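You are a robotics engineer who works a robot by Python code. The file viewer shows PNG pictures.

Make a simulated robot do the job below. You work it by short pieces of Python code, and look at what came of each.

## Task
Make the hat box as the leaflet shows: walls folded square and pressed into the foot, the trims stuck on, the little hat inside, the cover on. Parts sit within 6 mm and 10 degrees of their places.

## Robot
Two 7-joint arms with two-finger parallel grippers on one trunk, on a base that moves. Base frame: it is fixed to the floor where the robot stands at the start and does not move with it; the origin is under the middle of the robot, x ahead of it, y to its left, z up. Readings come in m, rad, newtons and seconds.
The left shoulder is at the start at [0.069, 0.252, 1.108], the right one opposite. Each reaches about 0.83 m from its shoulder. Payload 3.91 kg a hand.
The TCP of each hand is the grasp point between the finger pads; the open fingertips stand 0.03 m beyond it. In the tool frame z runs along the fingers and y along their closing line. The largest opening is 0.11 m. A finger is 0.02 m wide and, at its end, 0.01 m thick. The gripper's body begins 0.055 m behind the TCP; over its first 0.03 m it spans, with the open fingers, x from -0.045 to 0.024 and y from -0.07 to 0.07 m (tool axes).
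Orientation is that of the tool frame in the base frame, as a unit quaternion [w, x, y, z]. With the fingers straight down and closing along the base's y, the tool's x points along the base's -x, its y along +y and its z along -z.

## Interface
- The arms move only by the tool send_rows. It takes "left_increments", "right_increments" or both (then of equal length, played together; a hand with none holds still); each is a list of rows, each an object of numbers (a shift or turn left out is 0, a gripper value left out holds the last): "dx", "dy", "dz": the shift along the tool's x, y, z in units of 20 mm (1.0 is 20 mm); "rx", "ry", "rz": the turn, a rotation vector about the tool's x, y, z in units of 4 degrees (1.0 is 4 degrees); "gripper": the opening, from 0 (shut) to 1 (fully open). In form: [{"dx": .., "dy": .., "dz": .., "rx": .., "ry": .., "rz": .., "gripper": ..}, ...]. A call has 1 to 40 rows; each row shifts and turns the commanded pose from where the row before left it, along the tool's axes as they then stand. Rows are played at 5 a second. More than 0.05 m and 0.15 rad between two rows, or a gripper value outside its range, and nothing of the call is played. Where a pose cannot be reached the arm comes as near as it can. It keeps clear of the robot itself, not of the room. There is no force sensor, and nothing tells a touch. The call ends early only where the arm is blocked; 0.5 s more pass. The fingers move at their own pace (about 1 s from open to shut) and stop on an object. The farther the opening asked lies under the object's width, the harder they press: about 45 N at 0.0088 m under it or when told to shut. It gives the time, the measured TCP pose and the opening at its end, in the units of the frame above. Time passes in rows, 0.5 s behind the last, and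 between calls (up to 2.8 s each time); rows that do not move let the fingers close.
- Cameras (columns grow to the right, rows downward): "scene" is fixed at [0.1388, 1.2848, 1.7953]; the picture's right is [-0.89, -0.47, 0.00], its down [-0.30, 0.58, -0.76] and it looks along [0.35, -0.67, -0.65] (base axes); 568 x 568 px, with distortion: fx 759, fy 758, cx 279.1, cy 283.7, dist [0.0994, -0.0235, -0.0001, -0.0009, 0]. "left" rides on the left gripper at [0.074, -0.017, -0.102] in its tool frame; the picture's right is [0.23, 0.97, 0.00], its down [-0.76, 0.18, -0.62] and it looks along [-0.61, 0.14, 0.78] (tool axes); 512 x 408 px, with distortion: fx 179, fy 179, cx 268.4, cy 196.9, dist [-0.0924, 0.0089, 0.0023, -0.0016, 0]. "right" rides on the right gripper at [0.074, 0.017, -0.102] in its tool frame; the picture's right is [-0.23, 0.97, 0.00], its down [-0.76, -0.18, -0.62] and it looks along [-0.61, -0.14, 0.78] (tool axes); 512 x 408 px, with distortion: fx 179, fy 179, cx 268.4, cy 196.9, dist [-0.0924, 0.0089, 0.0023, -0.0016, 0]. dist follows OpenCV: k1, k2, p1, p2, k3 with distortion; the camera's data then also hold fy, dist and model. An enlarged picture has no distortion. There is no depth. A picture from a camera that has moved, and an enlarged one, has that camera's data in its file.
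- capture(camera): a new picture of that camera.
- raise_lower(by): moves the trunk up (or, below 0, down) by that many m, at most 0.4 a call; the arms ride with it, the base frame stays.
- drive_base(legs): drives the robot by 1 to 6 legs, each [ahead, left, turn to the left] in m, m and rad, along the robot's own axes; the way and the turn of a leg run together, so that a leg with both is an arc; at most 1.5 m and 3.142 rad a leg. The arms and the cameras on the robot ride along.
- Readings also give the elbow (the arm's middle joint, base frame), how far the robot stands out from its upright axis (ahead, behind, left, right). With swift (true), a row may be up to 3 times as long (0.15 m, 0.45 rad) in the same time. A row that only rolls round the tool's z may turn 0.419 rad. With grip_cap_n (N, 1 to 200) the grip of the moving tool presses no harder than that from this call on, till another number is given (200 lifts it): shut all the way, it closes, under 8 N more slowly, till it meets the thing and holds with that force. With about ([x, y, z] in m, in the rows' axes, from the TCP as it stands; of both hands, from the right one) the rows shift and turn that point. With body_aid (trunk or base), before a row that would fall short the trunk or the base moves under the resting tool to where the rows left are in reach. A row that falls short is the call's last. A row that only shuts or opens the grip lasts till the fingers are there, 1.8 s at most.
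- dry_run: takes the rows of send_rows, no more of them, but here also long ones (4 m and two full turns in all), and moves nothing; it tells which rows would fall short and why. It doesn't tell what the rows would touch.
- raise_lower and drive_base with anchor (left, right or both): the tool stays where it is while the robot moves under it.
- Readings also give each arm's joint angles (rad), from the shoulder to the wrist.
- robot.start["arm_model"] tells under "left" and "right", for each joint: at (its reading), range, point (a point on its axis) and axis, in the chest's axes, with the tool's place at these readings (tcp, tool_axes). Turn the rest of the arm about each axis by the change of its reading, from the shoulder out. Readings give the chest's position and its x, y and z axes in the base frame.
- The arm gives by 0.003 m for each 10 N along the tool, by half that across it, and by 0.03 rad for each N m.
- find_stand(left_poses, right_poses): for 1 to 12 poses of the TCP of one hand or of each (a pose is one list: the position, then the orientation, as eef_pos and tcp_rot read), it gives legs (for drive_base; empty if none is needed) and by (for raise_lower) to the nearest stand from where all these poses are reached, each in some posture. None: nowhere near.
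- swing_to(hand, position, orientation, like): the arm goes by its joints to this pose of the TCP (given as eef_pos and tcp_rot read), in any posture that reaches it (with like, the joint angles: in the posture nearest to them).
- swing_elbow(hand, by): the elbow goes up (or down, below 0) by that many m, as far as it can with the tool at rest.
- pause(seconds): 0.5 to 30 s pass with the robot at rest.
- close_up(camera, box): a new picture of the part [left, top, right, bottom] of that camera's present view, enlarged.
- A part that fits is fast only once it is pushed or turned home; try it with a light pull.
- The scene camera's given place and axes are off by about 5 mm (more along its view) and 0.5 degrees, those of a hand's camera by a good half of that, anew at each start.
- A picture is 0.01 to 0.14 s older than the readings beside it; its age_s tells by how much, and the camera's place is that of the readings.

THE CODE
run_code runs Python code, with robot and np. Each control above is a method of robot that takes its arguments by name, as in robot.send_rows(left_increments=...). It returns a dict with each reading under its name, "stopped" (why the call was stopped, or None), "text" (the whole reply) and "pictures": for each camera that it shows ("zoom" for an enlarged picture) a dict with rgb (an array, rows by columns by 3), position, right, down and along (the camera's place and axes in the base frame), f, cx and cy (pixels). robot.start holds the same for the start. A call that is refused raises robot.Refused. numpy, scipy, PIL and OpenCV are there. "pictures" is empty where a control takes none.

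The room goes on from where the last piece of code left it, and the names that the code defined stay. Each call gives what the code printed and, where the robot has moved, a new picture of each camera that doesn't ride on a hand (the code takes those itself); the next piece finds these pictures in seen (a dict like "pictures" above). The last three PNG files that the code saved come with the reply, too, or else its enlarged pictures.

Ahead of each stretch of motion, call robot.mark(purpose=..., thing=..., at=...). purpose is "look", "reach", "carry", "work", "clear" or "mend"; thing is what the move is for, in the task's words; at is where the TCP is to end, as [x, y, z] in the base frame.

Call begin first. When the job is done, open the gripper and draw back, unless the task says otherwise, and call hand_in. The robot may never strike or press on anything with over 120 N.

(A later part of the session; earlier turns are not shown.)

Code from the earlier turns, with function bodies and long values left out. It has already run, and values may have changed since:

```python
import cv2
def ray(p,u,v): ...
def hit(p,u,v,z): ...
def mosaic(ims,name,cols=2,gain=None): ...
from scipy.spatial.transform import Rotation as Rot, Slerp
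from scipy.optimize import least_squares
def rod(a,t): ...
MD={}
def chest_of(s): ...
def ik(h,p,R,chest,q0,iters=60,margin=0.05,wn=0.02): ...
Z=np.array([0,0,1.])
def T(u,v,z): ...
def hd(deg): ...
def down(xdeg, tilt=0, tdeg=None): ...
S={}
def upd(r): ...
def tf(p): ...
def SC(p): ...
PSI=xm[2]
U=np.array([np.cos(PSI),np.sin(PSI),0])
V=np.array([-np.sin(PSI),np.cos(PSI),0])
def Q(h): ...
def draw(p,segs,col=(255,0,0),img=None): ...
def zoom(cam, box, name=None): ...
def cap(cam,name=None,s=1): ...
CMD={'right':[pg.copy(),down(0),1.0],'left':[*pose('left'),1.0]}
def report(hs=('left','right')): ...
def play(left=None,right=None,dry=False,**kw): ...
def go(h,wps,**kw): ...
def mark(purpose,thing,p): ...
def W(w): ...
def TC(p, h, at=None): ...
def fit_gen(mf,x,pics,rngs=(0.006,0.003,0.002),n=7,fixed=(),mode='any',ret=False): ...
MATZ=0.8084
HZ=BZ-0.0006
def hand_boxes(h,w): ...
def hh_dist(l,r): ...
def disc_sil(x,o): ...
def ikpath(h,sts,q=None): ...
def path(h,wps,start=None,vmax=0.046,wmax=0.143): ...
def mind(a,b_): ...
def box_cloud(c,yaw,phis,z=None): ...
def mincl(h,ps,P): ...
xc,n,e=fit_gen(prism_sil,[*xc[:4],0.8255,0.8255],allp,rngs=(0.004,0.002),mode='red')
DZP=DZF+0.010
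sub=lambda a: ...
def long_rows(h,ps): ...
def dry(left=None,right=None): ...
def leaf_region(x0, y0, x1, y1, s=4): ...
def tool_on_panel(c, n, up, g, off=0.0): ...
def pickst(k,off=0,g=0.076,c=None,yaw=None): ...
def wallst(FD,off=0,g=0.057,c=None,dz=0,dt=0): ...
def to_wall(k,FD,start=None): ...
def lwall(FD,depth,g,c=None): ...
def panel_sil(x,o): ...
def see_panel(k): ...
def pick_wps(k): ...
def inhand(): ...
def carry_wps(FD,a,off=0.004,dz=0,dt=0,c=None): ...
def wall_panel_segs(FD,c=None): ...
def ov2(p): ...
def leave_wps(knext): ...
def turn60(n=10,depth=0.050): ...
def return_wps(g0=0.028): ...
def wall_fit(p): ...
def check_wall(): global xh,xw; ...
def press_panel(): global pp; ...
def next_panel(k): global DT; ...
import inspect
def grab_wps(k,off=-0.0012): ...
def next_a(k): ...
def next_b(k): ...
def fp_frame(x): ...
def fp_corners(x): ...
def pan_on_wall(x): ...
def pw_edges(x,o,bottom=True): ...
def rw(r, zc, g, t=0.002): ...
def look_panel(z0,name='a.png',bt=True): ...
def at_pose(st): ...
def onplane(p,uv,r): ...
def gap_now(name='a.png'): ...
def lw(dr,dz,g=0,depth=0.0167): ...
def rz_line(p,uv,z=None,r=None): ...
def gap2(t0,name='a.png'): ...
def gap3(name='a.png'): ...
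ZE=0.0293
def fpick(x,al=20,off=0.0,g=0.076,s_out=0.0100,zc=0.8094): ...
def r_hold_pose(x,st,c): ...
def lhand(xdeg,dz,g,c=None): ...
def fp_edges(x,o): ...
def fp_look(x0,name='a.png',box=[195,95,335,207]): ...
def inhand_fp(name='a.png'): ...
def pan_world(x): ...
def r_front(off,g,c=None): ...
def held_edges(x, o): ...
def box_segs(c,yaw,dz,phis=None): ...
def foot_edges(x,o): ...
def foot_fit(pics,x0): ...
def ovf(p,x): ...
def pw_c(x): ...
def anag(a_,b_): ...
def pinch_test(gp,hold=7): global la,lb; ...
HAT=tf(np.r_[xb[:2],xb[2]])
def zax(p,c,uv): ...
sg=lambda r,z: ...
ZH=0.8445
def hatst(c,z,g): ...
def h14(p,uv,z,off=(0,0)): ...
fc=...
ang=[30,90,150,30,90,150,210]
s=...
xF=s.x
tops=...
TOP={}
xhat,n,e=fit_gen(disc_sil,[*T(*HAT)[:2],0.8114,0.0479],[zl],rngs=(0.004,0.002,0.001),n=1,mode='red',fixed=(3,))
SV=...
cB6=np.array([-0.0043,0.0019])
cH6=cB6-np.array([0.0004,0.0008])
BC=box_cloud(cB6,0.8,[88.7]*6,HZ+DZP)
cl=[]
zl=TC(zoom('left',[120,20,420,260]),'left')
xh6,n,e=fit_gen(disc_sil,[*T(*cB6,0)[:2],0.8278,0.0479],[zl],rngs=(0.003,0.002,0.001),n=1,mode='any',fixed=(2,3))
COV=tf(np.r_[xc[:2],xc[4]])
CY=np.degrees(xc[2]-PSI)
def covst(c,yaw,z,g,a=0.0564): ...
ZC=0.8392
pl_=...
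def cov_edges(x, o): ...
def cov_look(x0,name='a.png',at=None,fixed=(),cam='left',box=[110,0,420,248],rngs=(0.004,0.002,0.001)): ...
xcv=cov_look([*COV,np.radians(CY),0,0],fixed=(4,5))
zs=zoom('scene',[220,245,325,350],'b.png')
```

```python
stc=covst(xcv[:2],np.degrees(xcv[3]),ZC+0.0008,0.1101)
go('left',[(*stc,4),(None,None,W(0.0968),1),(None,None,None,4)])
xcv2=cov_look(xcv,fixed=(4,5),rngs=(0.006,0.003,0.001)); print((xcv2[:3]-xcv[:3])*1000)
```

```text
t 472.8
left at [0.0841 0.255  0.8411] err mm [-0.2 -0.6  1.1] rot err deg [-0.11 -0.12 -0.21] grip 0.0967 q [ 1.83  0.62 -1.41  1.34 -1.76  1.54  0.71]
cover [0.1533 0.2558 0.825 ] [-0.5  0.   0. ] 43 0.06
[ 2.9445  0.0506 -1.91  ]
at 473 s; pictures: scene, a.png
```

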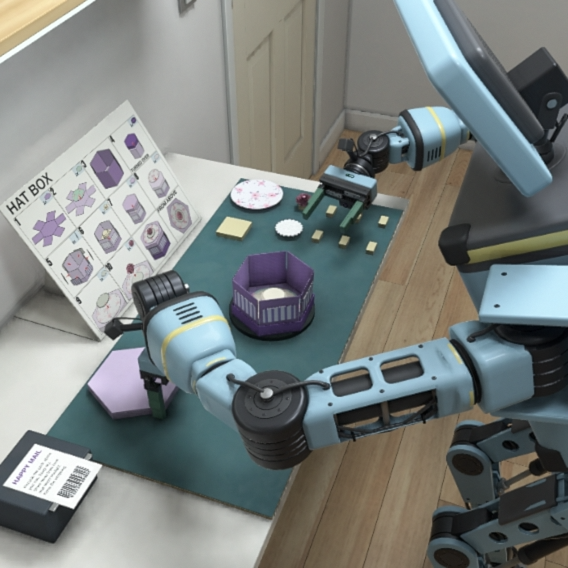

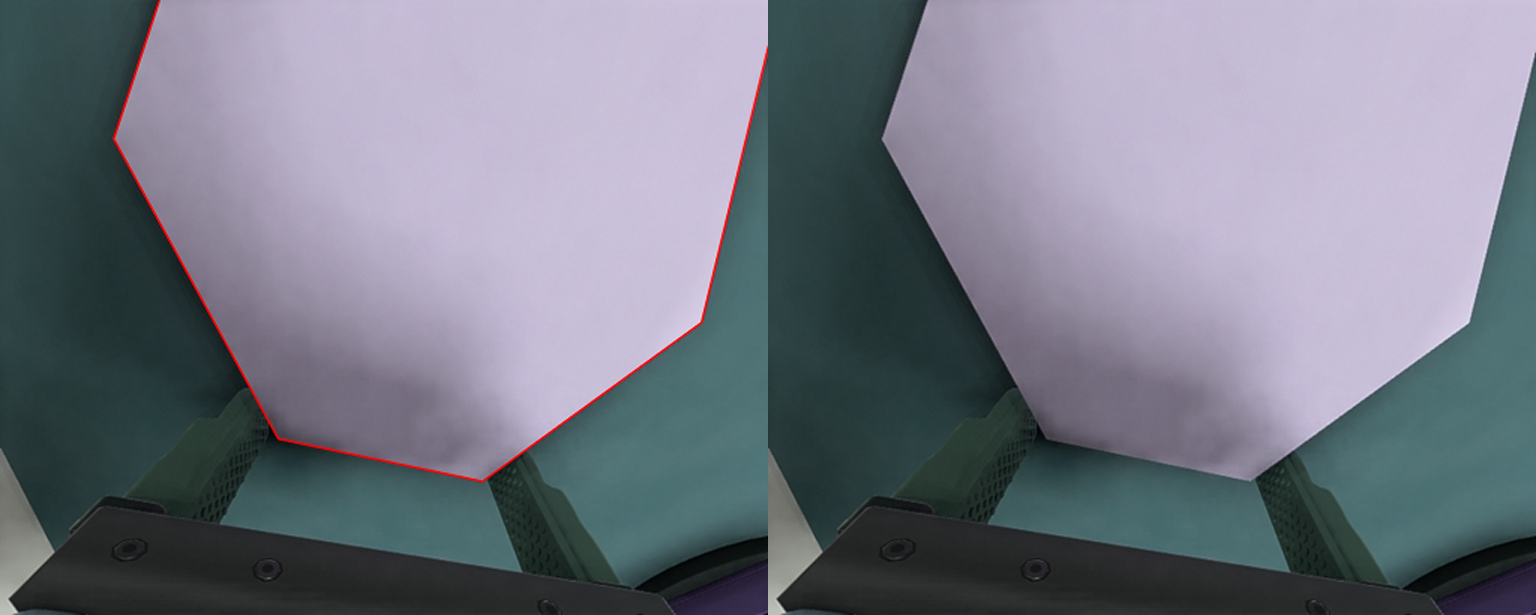

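```python
ch=chest_of(S); print([k for k in S.keys()]); print(ch)
for h in ('left','right'):
    q,e,er,pts=ik(h,*CMD[h][:2],ch,Q(h)); print(h,[tf(p_).round(3) for p_ in pts]); print(MD[h]['rng'].T)
print({k:v for k,v in S.items() if 'stand' in k or 'base' in k or 'out' in k or 'trunk' in k})
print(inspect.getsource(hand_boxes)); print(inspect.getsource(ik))
```

```text
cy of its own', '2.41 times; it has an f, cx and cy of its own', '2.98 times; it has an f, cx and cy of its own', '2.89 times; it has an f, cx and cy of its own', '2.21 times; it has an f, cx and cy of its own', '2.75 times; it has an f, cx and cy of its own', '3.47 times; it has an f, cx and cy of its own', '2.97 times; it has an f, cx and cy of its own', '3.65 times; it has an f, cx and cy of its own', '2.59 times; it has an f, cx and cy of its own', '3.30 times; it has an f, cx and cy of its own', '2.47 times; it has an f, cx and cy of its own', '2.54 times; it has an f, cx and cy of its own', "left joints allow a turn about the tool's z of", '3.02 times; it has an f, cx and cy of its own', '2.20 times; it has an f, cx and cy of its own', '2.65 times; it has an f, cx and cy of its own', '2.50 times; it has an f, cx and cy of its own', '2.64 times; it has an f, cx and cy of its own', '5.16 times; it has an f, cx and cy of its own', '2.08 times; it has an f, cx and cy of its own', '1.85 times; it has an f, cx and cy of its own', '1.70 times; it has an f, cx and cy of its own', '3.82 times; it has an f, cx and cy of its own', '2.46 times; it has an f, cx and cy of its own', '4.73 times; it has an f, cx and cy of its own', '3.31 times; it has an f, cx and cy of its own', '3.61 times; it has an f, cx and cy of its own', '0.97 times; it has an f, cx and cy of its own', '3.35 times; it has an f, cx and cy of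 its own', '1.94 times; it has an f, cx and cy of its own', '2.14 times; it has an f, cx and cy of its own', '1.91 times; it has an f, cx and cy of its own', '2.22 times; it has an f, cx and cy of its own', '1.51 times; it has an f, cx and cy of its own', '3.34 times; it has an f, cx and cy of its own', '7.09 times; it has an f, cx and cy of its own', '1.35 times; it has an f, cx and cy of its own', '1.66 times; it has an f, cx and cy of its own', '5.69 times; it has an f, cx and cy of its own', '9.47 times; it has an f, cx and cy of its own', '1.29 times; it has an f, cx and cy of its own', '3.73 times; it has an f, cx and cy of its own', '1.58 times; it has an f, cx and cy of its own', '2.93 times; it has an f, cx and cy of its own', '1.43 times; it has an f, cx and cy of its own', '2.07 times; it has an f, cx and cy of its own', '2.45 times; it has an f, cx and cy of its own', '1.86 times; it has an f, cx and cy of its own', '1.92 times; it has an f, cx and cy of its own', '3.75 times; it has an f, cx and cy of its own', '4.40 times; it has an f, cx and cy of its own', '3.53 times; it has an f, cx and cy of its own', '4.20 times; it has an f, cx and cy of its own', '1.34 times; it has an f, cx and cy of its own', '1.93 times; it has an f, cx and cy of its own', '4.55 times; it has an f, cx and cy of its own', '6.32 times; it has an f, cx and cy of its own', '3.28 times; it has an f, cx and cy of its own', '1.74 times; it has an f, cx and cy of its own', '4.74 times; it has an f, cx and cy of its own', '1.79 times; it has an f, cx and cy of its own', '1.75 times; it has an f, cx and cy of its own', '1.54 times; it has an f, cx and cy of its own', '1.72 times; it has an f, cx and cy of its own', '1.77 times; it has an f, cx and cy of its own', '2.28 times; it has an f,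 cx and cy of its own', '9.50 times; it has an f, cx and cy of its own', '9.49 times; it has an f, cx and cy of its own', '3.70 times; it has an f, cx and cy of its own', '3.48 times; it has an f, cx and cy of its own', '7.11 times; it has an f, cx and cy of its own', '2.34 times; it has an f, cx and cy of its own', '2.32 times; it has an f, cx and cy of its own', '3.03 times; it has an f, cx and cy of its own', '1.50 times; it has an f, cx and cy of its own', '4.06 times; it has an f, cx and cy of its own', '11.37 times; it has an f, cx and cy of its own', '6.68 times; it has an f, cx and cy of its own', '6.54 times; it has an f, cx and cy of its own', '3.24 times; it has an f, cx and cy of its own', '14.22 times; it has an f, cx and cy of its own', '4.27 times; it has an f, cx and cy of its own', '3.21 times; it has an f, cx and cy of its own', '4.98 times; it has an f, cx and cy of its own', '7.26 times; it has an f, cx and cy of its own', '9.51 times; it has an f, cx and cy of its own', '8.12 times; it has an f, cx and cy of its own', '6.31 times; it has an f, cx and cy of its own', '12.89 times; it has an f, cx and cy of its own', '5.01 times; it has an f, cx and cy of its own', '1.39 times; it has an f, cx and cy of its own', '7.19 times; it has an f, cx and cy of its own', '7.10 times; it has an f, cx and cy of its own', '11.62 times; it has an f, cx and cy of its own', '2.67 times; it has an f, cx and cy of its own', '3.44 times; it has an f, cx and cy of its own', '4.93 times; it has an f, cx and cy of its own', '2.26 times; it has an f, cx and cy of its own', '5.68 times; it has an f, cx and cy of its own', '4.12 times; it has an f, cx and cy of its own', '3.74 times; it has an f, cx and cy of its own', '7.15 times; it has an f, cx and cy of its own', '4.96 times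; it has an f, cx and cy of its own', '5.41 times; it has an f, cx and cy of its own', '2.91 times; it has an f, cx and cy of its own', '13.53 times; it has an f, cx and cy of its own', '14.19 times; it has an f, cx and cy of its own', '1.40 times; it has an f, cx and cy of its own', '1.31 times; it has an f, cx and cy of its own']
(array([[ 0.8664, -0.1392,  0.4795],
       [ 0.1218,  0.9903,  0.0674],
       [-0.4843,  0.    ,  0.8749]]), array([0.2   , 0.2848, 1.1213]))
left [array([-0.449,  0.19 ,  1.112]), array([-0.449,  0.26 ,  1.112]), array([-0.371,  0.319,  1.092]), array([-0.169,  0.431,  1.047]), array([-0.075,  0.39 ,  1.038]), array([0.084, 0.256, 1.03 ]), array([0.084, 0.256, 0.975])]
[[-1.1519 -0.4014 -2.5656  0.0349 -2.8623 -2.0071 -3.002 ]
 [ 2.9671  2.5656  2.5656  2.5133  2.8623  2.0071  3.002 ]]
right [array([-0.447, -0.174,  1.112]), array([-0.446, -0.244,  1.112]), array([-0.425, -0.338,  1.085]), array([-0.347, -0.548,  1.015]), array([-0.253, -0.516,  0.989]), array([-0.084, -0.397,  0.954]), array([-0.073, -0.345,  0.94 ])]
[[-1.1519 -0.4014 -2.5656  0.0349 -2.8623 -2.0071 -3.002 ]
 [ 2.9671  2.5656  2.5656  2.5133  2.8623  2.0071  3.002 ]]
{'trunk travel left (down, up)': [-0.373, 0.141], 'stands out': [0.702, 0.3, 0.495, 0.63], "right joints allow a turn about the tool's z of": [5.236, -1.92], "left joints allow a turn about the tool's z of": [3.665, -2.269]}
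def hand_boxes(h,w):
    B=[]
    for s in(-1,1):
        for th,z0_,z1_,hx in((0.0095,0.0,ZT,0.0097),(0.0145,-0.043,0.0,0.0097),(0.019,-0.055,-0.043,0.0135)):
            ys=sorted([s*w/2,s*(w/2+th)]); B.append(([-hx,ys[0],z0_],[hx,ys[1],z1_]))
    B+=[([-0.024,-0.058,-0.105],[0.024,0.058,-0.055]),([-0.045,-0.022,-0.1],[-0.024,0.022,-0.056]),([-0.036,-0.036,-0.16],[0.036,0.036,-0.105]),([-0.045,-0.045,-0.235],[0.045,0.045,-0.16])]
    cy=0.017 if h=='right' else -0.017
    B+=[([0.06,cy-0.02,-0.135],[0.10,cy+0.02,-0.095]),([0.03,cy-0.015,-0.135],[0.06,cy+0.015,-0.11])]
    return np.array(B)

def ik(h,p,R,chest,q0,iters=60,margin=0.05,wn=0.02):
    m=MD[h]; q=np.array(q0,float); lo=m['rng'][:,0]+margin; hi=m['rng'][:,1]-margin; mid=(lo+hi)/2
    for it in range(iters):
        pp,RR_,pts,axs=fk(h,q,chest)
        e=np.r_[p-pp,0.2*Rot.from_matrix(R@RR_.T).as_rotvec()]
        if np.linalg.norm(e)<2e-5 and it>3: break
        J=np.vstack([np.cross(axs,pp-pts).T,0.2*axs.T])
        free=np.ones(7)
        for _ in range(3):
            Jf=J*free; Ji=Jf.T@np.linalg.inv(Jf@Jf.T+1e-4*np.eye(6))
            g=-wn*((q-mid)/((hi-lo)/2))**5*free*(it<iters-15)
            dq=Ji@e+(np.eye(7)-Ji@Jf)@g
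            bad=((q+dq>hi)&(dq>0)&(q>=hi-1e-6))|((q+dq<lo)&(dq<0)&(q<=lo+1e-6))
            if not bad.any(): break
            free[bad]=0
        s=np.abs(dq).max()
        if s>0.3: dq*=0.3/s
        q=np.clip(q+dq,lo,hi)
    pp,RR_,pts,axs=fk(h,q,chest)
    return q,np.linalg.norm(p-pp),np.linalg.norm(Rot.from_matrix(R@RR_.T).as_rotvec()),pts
at 473 s; pictures: none, as the robot has not moved
```

```python
ch0=chest_of(S)
def chest_at(du,dv): return (ch0[0],ch0[1]+U*du+V*dv)
def side(c,phi,r,ztip,tau,xin,g):
    # fingertips' inner edge at distance r from c toward heading phi, tool leaning toward c by tau; xin: camera on the inner side
    R=down(phi+180 if xin else phi,tau,phi+180); q=T(c[0],c[1],ztip)+hd(phi)*r
    return (q-R@np.array([0.0097 if xin else -0.0097,0,ZE]),R,W(g))
QL0=np.array([1.9,0.4,-1.5,1.3,-1.7,1.55,0]); QR0=np.array([2.15,0.3,-1.9,1.2,-1.2,1.4,0.5])
def score(h,st,ch):
    best=None
    for q7 in (-2,0,2):
        q0=(QL0 if h=='left' else QR0).copy(); q0[6]=q7
        q,e,er,pts=ik(h,st[0],st[1],ch,q0); mg=np.minimum(q-MD[h]['rng'][:,0],MD[h]['rng'][:,1]-q); m=min(mg.min(),q[3]-0.3)
        sc=m if e<0.001 and er<0.01 else -e*10-er
        if best is None or sc>best[0]: best=(round(float(sc),2),q.round(2))
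        if sc>0.3: break
    return best
cC=xcv2[:2]
import itertools
for dv in (0,0.1,0.18):
  ch=chest_at(0,dv)
  for phi,r in ((60,0.0715),(90,0.071),(120,0.0715)):
    row=[]
    for h,ph in (('left',phi),('right',phi+180)):
        o=[]
        for tau in (0,20,40):
            o.append(max(min(score(h,side(cC,ph,r,0.8105,tau,xin,0.04),ch)[0],score(h,side(cB6,ph,r,0.915,tau,xin,0.04),ch)[0]) for xin in (True,)))
        row.append(o)
    print('dv',dv,'phi',phi,'L',row[0],'R',row[1])
```

```text
dv 0 phi 60 L [-0.1, -0.53, -1.0] R [-0.69, -0.08, 0.29]
dv 0 phi 90 L [0.33, 0.3, -0.12] R [-0.84, -0.95, -0.41]
dv 0 phi 120 L [0.32, 0.48, 0.31] R [-1.13, -1.38, -1.39]
dv 0.1 phi 60 L [-0.07, -0.42, -0.82] R [-0.1, 0.35, 0.29]
dv 0.1 phi 90 L [0.34, 0.5, 0.3] R [-0.64, -0.14, 0.01]
dv 0.1 phi 120 L [0.32, 0.54, 0.43] R [-0.65, -0.9, -1.07]
dv 0.18 phi 60 L [-0.15, -0.4, -0.72] R [0.3, 0.41, 0.36]
dv 0.18 phi 90 L [0.26, 0.48, 0.43] R [-0.09, 0.29, 0.38]
dv 0.18 phi 120 L [0.27, 0.48, 0.6] R [-0.49, -0.66, -0.88]
at 473 s; pictures: none, as the robot has not moved
```

```python
def pl(st):
    q=Rot.from_matrix(st[1]).as_quat(); return [float(v) for v in (*st[0],q[3],q[0],q[1],q[2])]
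def fs(L,R):
    try:
        r=robot.find_stand(left_poses=[pl(s) for s in L],right_poses=[pl(s) for s in R]); return r['text'][:260]
    except robot.Refused as e: return 'refused '+str(e)[:200]
cD=np.array([0.170,-0.350])
for nm,c,z0,z1,rr in (('cover',cC,0.8105,0.915,0.0715),('disc',cD,0.817,0.915,0.058)):
  for phi,tl,tr in ((60,0,0),(60,0,35),(90,0,0),(90,20,20),(120,0,0),(120,35,0)):
    L=[side(c,phi,rr,z0,tl,True,0.04),side(cB6,phi,rr,z1,tl,True,0.04)]; R=[side(c,phi+180,rr,z0,tr,True,0.04),side(cB6,phi+180,rr,z1,tr,True,0.04)]
    print(nm,phi,tl,tr,fs(L,R))
```

```text
cover 60 0 0 legs: [[0.15, 0.15, 0.0]]
by: -0.1
cover 60 0 35 legs: [[0.15, 0.075, 0.0], [0.0, 0.0, -0.262]]
by: 0.0
cover 90 0 0 legs: [[0.15, 0.15, 0.0]]
by: -0.1
cover 90 20 20 legs: [[0.15, 0.15, 0.0]]
by: 0.0
cover 120 0 0 legs: [[0.225, 0.15, 0.0]]
by: 0.0
cover 120 35 0 legs: [[0.15, 0.15, 0.0], [0.0, 0.0, 0.262]]
by: 0.0
disc 60 0 0 legs: [[0.225, -0.15, 0.0]]
by: 0.0
disc 60 0 35 legs: [[0.15, -0.225, 0.0], [0.0, 0.0, -0.262]]
by: 0.0
disc 90 0 0 legs: [[0.225, -0.3, 0.0], [0.0, 0.0, 0.262]]
by: 0.0
disc 90 20 20 legs: [[0.15, -0.225, 0.0]]
by: -0.1
disc 120 0 0 legs: [[0.225, -0.3, 0.0], [0.0, 0.0, 0.262]]
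by: 0.0
disc 120 35 0 legs: [[0.15, -0.225, 0.0], [0.0, 0.0, 0.262]]
by: 0.0
at 473 s; pictures: scene
```

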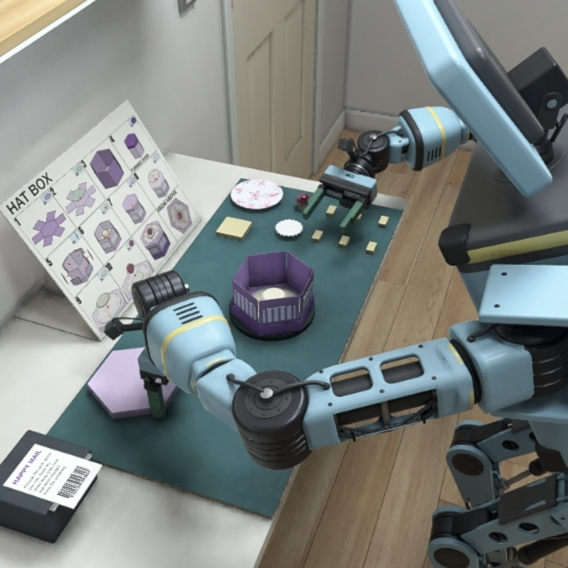

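```python
z=zoom('scene',[268,200,568,568]); zs=SC(z)
pr=cap('right'); pl_c=cap('left')
# grid lines on the floor and at table height
im=zs['rgb'].copy()
for u,col in ((-0.19,(255,0,0)),(-0.29,(255,255,0))):
    im=draw(zs,[(T(u,v,0.0),T(u,v+0.1,0.0)) for v in np.arange(-0.6,0.6,0.1)],col,im)
    im=draw(zs,[(T(u,v,0.805),T(u,v+0.1,0.805)) for v in np.arange(-0.6,0.6,0.1)],col,im)
im=draw(zs,[(T(-0.52,0,0),T(-0.52,0,1.1))],(0,255,255),im)
mosaic([cv2.resize(i,None,fx=1.5,fy=1.5,interpolation=cv2.INTER_CUBIC) for i in (im,pr['rgb'],zs['rgb'],pl_c['rgb'])],'a.png',gain=0.75)
print(robot.start['text'][:2500])
```

```text
t: 0.0
left_eef_pos: [0.3299, 0.3353, 1.1382]
left_tcp_rot: [0.0, -0.001, 1.0, 0.0]
left_grip_width: 0.1102
left_joint angles: [0.604, 2.208, 0.363, 2.175, -0.798, 1.539, -2.457]
left_elbow: [0.0785, 0.5091, 1.3164]
right_eef_pos: [0.4167, -0.3908, 1.1552]
right_tcp_rot: [0.0, 0.001, 1.0, 0.0]
right_grip_width: 0.1101
right_joint angles: [0.326, 2.218, 0.471, 1.812, -0.897, 1.62, -2.667]
right_elbow: [0.1354, -0.5082, 1.3108]
trunk travel left (down, up): [-0.373, 0.141]
robot x, y, heading: [-0.0001, -0.0008, 0.001]
stands out: [0.467, 0.3, 0.594, 0.589]
chest position: [0.0519, 0.0004, 1.1195]
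chest axes: [[0.8735, 0.0, -0.4869], [0.0, 1.0, 0.0], [0.4869, 0.0, 0.8735]]
at 473 s; pictures: a.png
```

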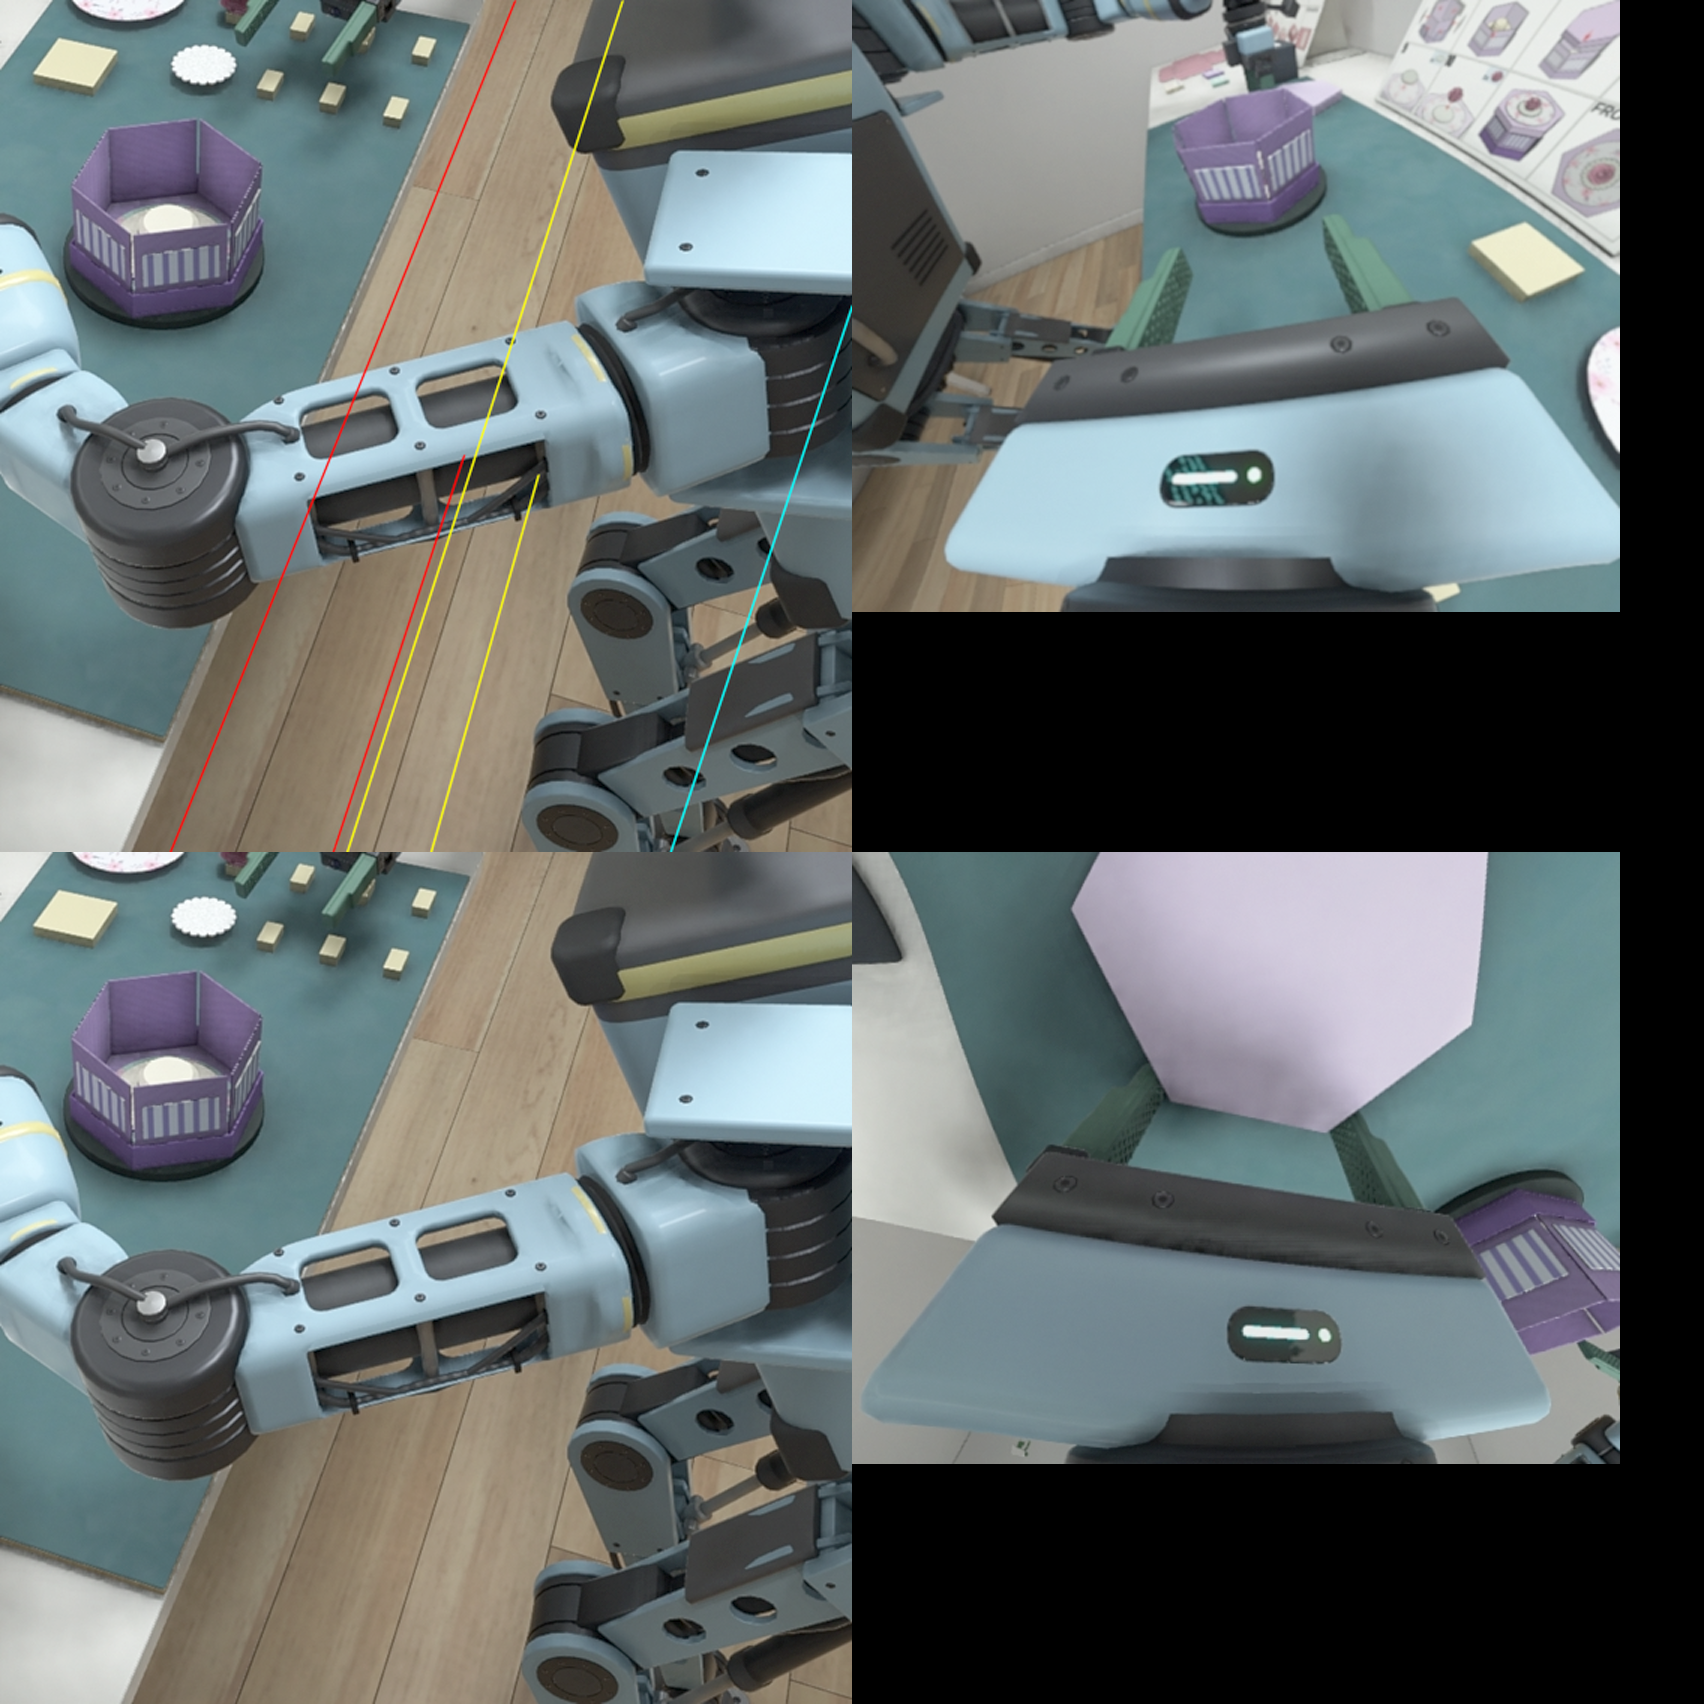

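```python
def at_v(p,uv,v):
    o,d=ray(p,uv[0]/1.5,uv[1]/1.5); s=(v-tf(o)[1])/(d@V); return tf(o+d*s).round(3)
print('left knee front',[at_v(zs,(523,812),v) for v in (0.10,0.16,0.2)],'right knee front',[at_v(zs,(567,600),v) for v in (-0.06,-0.1,-0.14)])
print('table edge',tf(hit(zs,130/1.5,850/1.5,0.805)),tf(hit(zs,480/1.5,5/1.5,0.805)))
DV=0.0682
for du,dv in ((0.06,0.12),(0.09,0.10),(0.09,0.15),(0.09,0.20),(0.12,0.15)):
    ch=chest_at(du,dv); o=[]
    for c,z in ((cC,0.8105),(cB6,0.89),(cB6,0.925)):
        o.append((score('left',side(c,90,DV,z+0.006,15,True,0.05),ch),score('right',side(c,270,DV,z,0,False,0.05),ch),score('right',side(c,270,DV,z+0.006,15,True,0.05),ch)))
    print(du,dv,'L',[x[0][0] for x in o],'R out',[x[1][0] for x in o],'R in',[x[2][0] for x in o],o[0][1][1])
```

```text
left knee front [array([-0.379,  0.1  ,  0.339]), array([-0.38 ,  0.16 ,  0.435]), array([-0.38,  0.2 ,  0.5 ])] right knee front [array([-0.373, -0.06 ,  0.446]), array([-0.372, -0.1  ,  0.396]), array([-0.371, -0.14 ,  0.345])]
table edge [-0.1671  0.4964  0.805 ] [-0.1598 -0.4589  0.805 ]
0.06 0.12 L [0.61, 0.52, 0.48] R out [0.2, 0.28, 0.29] R in [0.4, 0.46, 0.46] [ 2.06 -0.2  -1.95  0.68 -1.28  1.33  2.42]
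0.09 0.1 L [0.62, 0.51, 0.48] R out [0.22, 0.15, 0.19] R in [0.4, 0.34, 0.35] [ 2.09 -0.18 -1.96  0.85 -1.29  1.29  2.56]
0.09 0.15 L [0.62, 0.51, 0.48] R out [0.33, 0.26, 0.27] R in [0.54, 0.35, 0.35] [ 2.23 -0.07 -2.16  1.05 -1.11  1.14  2.55]
0.09 0.2 L [0.62, 0.42, 0.42] R out [0.38, 0.31, 0.35] R in [0.57, 0.38, 0.39] [ 2.26  0.07 -2.18  1.2  -1.14  1.1   2.55]
0.12 0.15 L [0.63, 0.51, 0.48] R out [0.34, 0.19, 0.23] R in [0.56, 0.24, 0.24] [ 2.28 -0.03 -2.18  1.23 -1.13  1.09  2.67]
at 473 s; pictures: none, as the robot has not moved
```

```python
def duo_cov(c,zb,sq,yaw=0,g=0.05):
    d=0.08256-g/2*np.tan(np.radians(30))-sq
    return side(c,90+yaw,d,zb+0.008,15,True,g),side(c,270+yaw,d,zb+0.002,0,False,g)
SH=np.array([0.08,0.18])
Lp,Rp=duo_cov(cC-SH,0.935,-0.018)
print('apart in the hold',hh_dist(*duo_cov(cC,MATZ,0.004)))
pl_=path('left',[(None,None,W(0.104),1),(CMD['left'][0]+Z*0.04-U*0.004,None,None,3),(*Lp,16)])
Rm=Slerp([0,1],Rot.from_matrix([CMD['right'][1],down(-10,15,170)]))(1).as_matrix()
pr_=path('right',[(T(-0.01,-0.17,0.965),down(4,30,150),W(0.06),10),(T(0.04,-0.09,0.975),down(-45,5,135),None,7),(*Rp,7)])
print(len(pl_),len(pr_),mind(pl_,pr_)); print(mincl('right',pr_,BC)); print(mincl('left',pl_,BC))
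for r in ikpath('right',pr_[1::4]+[pr_[-1]]): print(r[:5])
dry(left=pl_,right=pr_)
print(S['robot x, y, heading'], PSI)
```

```text
apart in the hold 0.04291748982173486
21 35 84.3
[123, 123, 123, 123, 120, 117, 113, 109, 106, 102, 97, 93, 89, 85, 81, 78, 74, 71, 68, 64, 59, 56, 54, 52, 51, 49, 48, 47, 45, 43, 41, 39, 38, 38, 39]
[130, 129, 128, 129, 131, 131, 129, 125, 123, 121, 117, 112, 108, 106, 104, 103, 103, 103, 103, 103, 103]
(np.float64(0.0), np.float64(0.0), np.float64(0.61), 3, array([ 1.2 ,  1.23, -1.  ,  1.91, -0.59,  0.72, -1.46]))
(np.float64(0.0), np.float64(0.0), np.float64(0.53), 3, array([ 1.44,  1.26, -1.16,  1.98, -0.88,  0.69, -0.91]))
(np.float64(0.0), np.float64(0.0), np.float64(0.51), 3, array([ 1.74,  1.17, -1.3 ,  2.  , -1.23,  0.93, -0.12]))
(np.float64(0.0), np.float64(0.0), np.float64(0.67), 5, array([ 1.94,  0.95, -1.38,  1.84, -1.25,  1.34,  0.41]))
(np.float64(0.0), np.float64(0.0), np.float64(0.33), 5, array([ 2.05,  0.7 , -1.47,  1.53, -1.11,  1.68,  0.74]))
(np.float64(0.0), np.float64(0.0), np.float64(0.38), 5, array([ 2.13,  0.61, -1.54,  1.5 , -1.16,  1.63,  1.17]))
(np.float64(0.0), np.float64(0.0), np.float64(0.46), 5, array([ 2.22,  0.46, -1.64,  1.46, -1.31,  1.55,  1.69]))
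(np.float64(0.0), np.float64(0.0), np.float64(0.48), 5, array([ 2.25,  0.3 , -1.7 ,  1.33, -1.35,  1.52,  2.18]))
(np.float64(0.0), np.float64(0.0), np.float64(0.45), 6, array([ 2.26,  0.16, -1.74,  1.18, -1.35,  1.52,  2.55]))
(np.float64(0.0), np.float64(0.0), np.float64(0.43), 6, array([ 2.26,  0.15, -1.74,  1.16, -1.35,  1.52,  2.57]))
dry: every row is in reach
[0.149, 0.2737, 0.143] 0.13392913675726714
at 473 s; pictures: scene
```

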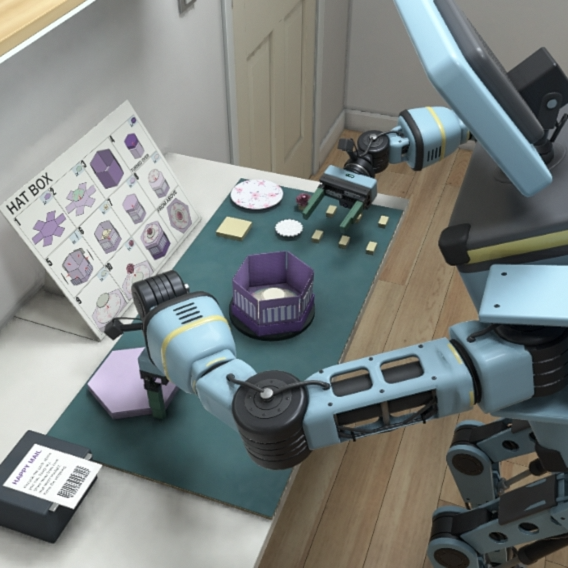

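```python
pl_=[(p_,R_,W(0.104) if i<7 else W(0.05)) for i,(p_,R_,g_) in enumerate(pl_)]
pr_=[(p_,R_,W(0.05)) for p_,R_,g_ in pr_]
mark('reach','cover',duo_cov(cC,MATZ,0)[0][0])
play(left=pl_,right=pr_)
zr0=TC(cap('right'),'right')
def drive(du,dv):
    b0=np.array(S['robot x, y, heading']); d=U*du+V*dv; c,s=np.cos(b0[2]),np.sin(b0[2])
    r=upd(robot.drive_base(legs=[[float(c*d[0]+s*d[1]),float(-s*d[0]+c*d[1]),0.0]]))
    b1=np.array(S['robot x, y, heading']); M=rod(Z,b1[2]-b0[2])
    for h in CMD: CMD[h]=[np.r_[b1[:2],0]+M@(CMD[h][0]-np.r_[b0[:2],0]),M@CMD[h][1],CMD[h][2]]
    print('base moved',(tf(np.r_[b1[:2],0])-tf(np.r_[b0[:2],0])).round(4),np.degrees(b1[2]-b0[2]).round(2),'t',S['t']); report()
drive(*SH)
mosaic([cv2.resize(i,None,fx=1.5,fy=1.5,interpolation=cv2.INTER_CUBIC) for i in (cap('left')['rgb'],cap('right')['rgb'],draw(zr0,box_segs(cB6,0.8,DZP,[88.7]*6)))],'a.png',gain=0.8)
```

```text
t 480.1
left at [0.074  0.1783 0.9691] err mm [ 0.7 -0.6  0.3] rot err deg [-0.08  0.06 -0.27] grip 0.0505 q [ 1.98  0.59 -1.28  1.42 -1.51  1.6  -0.75]
right at [ 0.0735 -0.0181  0.9672] err mm [0.1 1.9 0.9] rot err deg [ 0.08  0.09 -0.19] grip 0.0494 q [ 2.26  0.14 -1.73  1.16 -1.36  1.52  2.57]
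base moved [0.0817 0.1826 0.    ] -0.34 t 482.4
left at [0.1544 0.3569 0.9689] err mm [-1.7 -1.   0.1] rot err deg [ 0.01  0.06 -0.6 ] grip 0.0505 q [ 1.98  0.59 -1.28  1.42 -1.51  1.6  -0.75]
right at [0.1535 0.1597 0.967 ] err mm [-1.4  0.6  0.7] rot err deg [ 0.24  0.1  -0.54] grip 0.0494 q [ 2.26  0.14 -1.73  1.16 -1.36  1.52  2.57]
at 482 s; pictures: scene, a.png
```

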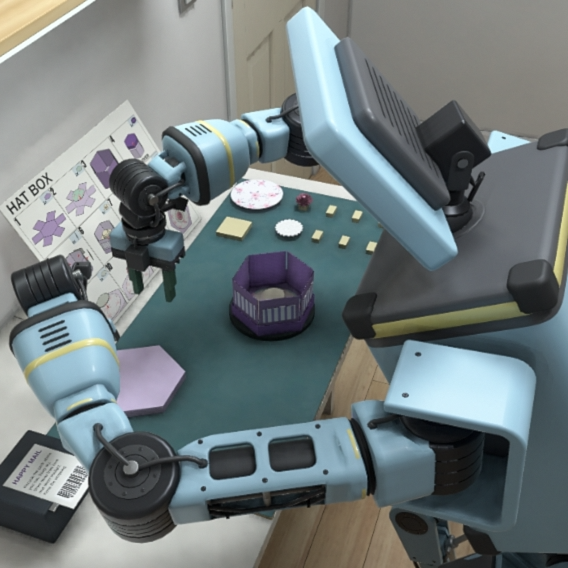

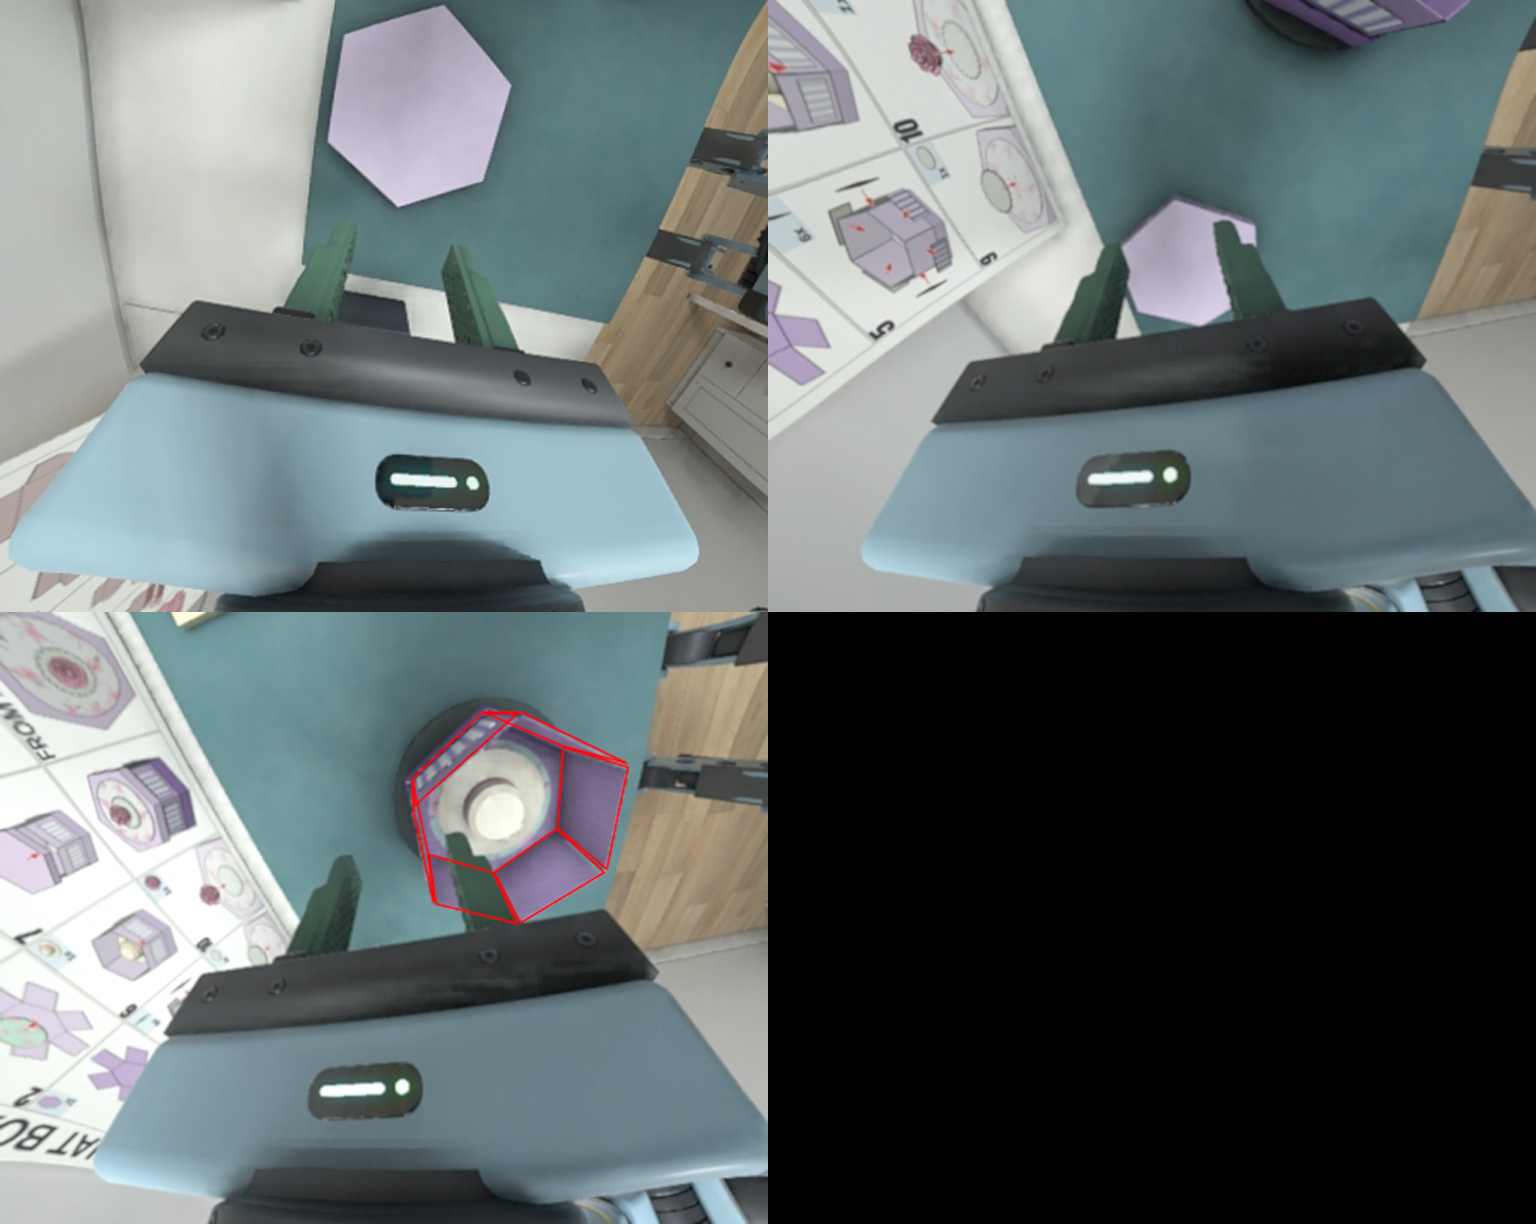

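```python
ch1=chest_of(S); M=ch1[0]@ch0[0].T; print('chest turn',np.degrees(Rot.from_matrix(M).as_rotvec()).round(2),(tf(ch1[1])-tf(ch0[1])).round(4))
for h,st in (('left',Lp),('right',Rp)):
    Mz=rod(Z,Rot.from_matrix(M).as_rotvec()[2]); d=ch1[1]-ch0[1]; d[2]=0
    CMD[h]=[ch0[1]+d+Mz@(st[0]-ch0[1]),Mz@st[1],CMD[h][2]]
report()
xl=cov_look([*cC,0.8258,0,0,0],'a.png',fixed=(4,5),box=[195,0,375,144])
xr=cov_look([*cC,0.8258,0,0,0],'b.png',fixed=(4,5),cam='right',box=[215,115,350,223])
zc_=SC(zoom('scene',[80,325,195,440])); x,n,e=fit_gen(cov_edges,[*cC,0.8258,0,0,0],[zc_],rngs=(0.003,0.001),n=11,mode='red',fixed=(2,4,5)); print('scene',x[:3].round(4),np.degrees(x[3]).round(2),n,e); xsc=x
pL=TC(cap('left'),'left'); print('printer foot',[tf(hit(pL,u/1.5,v/1.5,0.805)).round(3) for u,v in ((350,294),(405,301))])
```

```text
chest turn [ 0.02  0.04 -0.01] [ 0.0815  0.1794 -0.0019]
left at [0.1544 0.3569 0.9689] err mm [-0.5 -1.3  0.1] rot err deg [-0.08  0.06 -0.28] grip 0.0505 q [ 1.98  0.59 -1.28  1.42 -1.51  1.6  -0.75]
right at [0.1535 0.1597 0.967 ] err mm [-1.3  0.3  0.7] rot err deg [ 0.24  0.1  -0.2 ] grip 0.0494 q [ 2.26  0.14 -1.73  1.16 -1.36  1.52  2.57]
cover [0.1539 0.2567 0.8263] [-0.4  0.   0. ] 66 0.06
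cover [0.1538 0.2541 0.8271] [-0.4  0.   0. ] 49 0.06
scene [0.1516 0.2551 0.8258] -0.21 42 0.1
printer foot [array([0.186, 0.445, 0.805]), array([0.123, 0.442, 0.805])]
at 482 s; pictures: a.png, b.png
```

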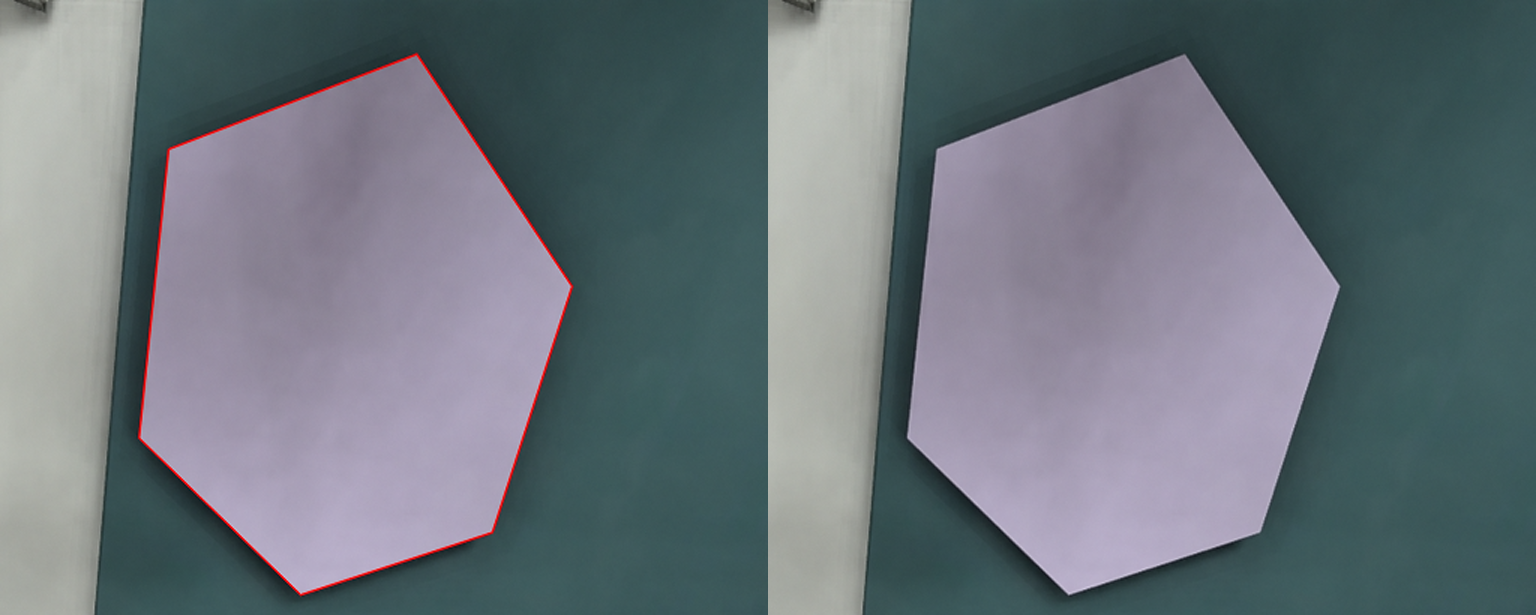

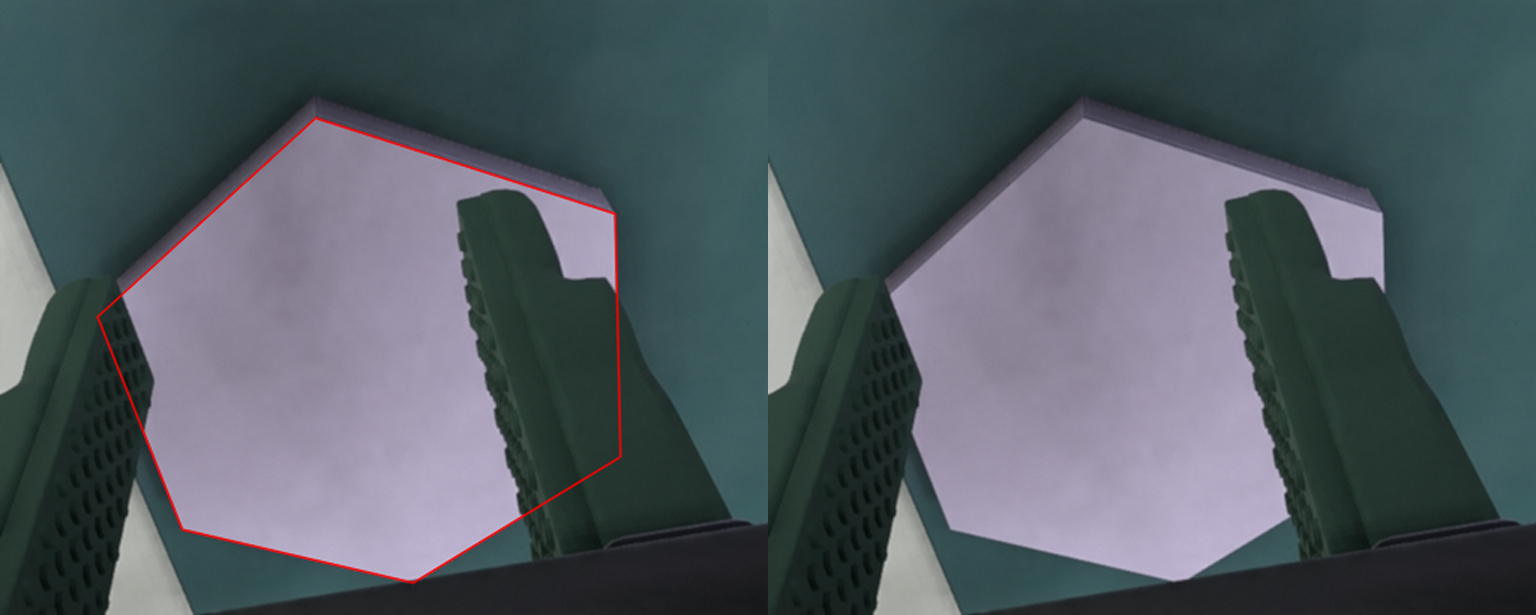

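```python
OL=xl[:2]-xsc[:2]; OR_=xr[:2]-xsc[:2]
def duo2(c,zb,sq,yaw,oL=None,oR=None):
    oL=OL if oL is None else oL; oR=OR_ if oR is None else oR
    return duo_cov(np.array(c)+oL,zb+0.0004,sq,yaw)[0],duo_cov(np.array(c)+oR,zb+0.001,sq,yaw)[1]
def both(wps):
    L=path('left',[(*w[0][0],w[1]) for w in wps]); R=path('right',[(*w[0][1],w[1]) for w in wps]); assert len(L)==len(R); return L,R
cS=xsc[:2]; YC=-0.4
L,R=both([(duo2(cS,MATZ+0.03,-0.010,YC),6),(duo2(cS,MATZ,-0.007,YC),4),(duo2(cS,MATZ,-0.001,YC),2),(duo2(cS,MATZ,0.004,YC),3)])
dry(left=L,right=R)
play(left=L,right=R)
x1=cov_look(xl,'b.png',fixed=(4,5),box=[150,0,420,216])
mark('carry','cover',duo2(cB6,0.8885,0.004,0.8)[0][0])
L,R=both([(duo2(cS,MATZ+0.015,0.004,YC),3)]); play(left=L,right=R)
x2=cov_look(x1+np.array([0,0,0.015,0,0,0]),'a.png',box=[150,0,420,216],rngs=(0.006,0.003,0.001))
x3=cov_look(xr+np.array([0,0,0.015,0,0,0]),'c.png',cam='right',box=[170,110,370,270],fixed=(4,5))
```

```text
dry: every row is in reach
t 485.7
left at [0.1554 0.3418 0.8414] err mm [ 0.9  4.  -1.2] rot err deg [-0.06 -0.68 -0.25] grip 0.0504 q [ 1.79  0.55 -1.36  1.38 -1.65  1.4  -0.79]
right at [0.1537 0.1781 0.8403] err mm [ 0.5 -2.1 -0.4] rot err deg [ 0.2   0.74 -0.11] grip 0.0496 q [ 2.06  0.07 -1.82  1.09 -1.48  1.35  2.59]
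cover [0.1542 0.2534 0.8271] [-0.3  0.   0. ] 45 0.08
t 486.7
left at [0.1551 0.3411 0.8578] err mm [0.6 3.3 0.2] rot err deg [-0.05 -0.84 -0.25] grip 0.0504 q [ 1.81  0.55 -1.35  1.39 -1.64  1.43 -0.78]
right at [0.1539 0.178  0.8548] err mm [ 0.6 -2.3 -0.9] rot err deg [ 0.2   0.74 -0.11] grip 0.0497 q [ 2.08  0.08 -1.81  1.1  -1.47  1.38  2.59]
cover [0.1542 0.2539 0.8423] [-0.3  0.1 -1.1] 44 0.05
cover [0.1545 0.2578 0.8385] [-1.  0.  0.] 5 0.01
at 487 s; pictures: scene, b.png, a.png, c.png
```

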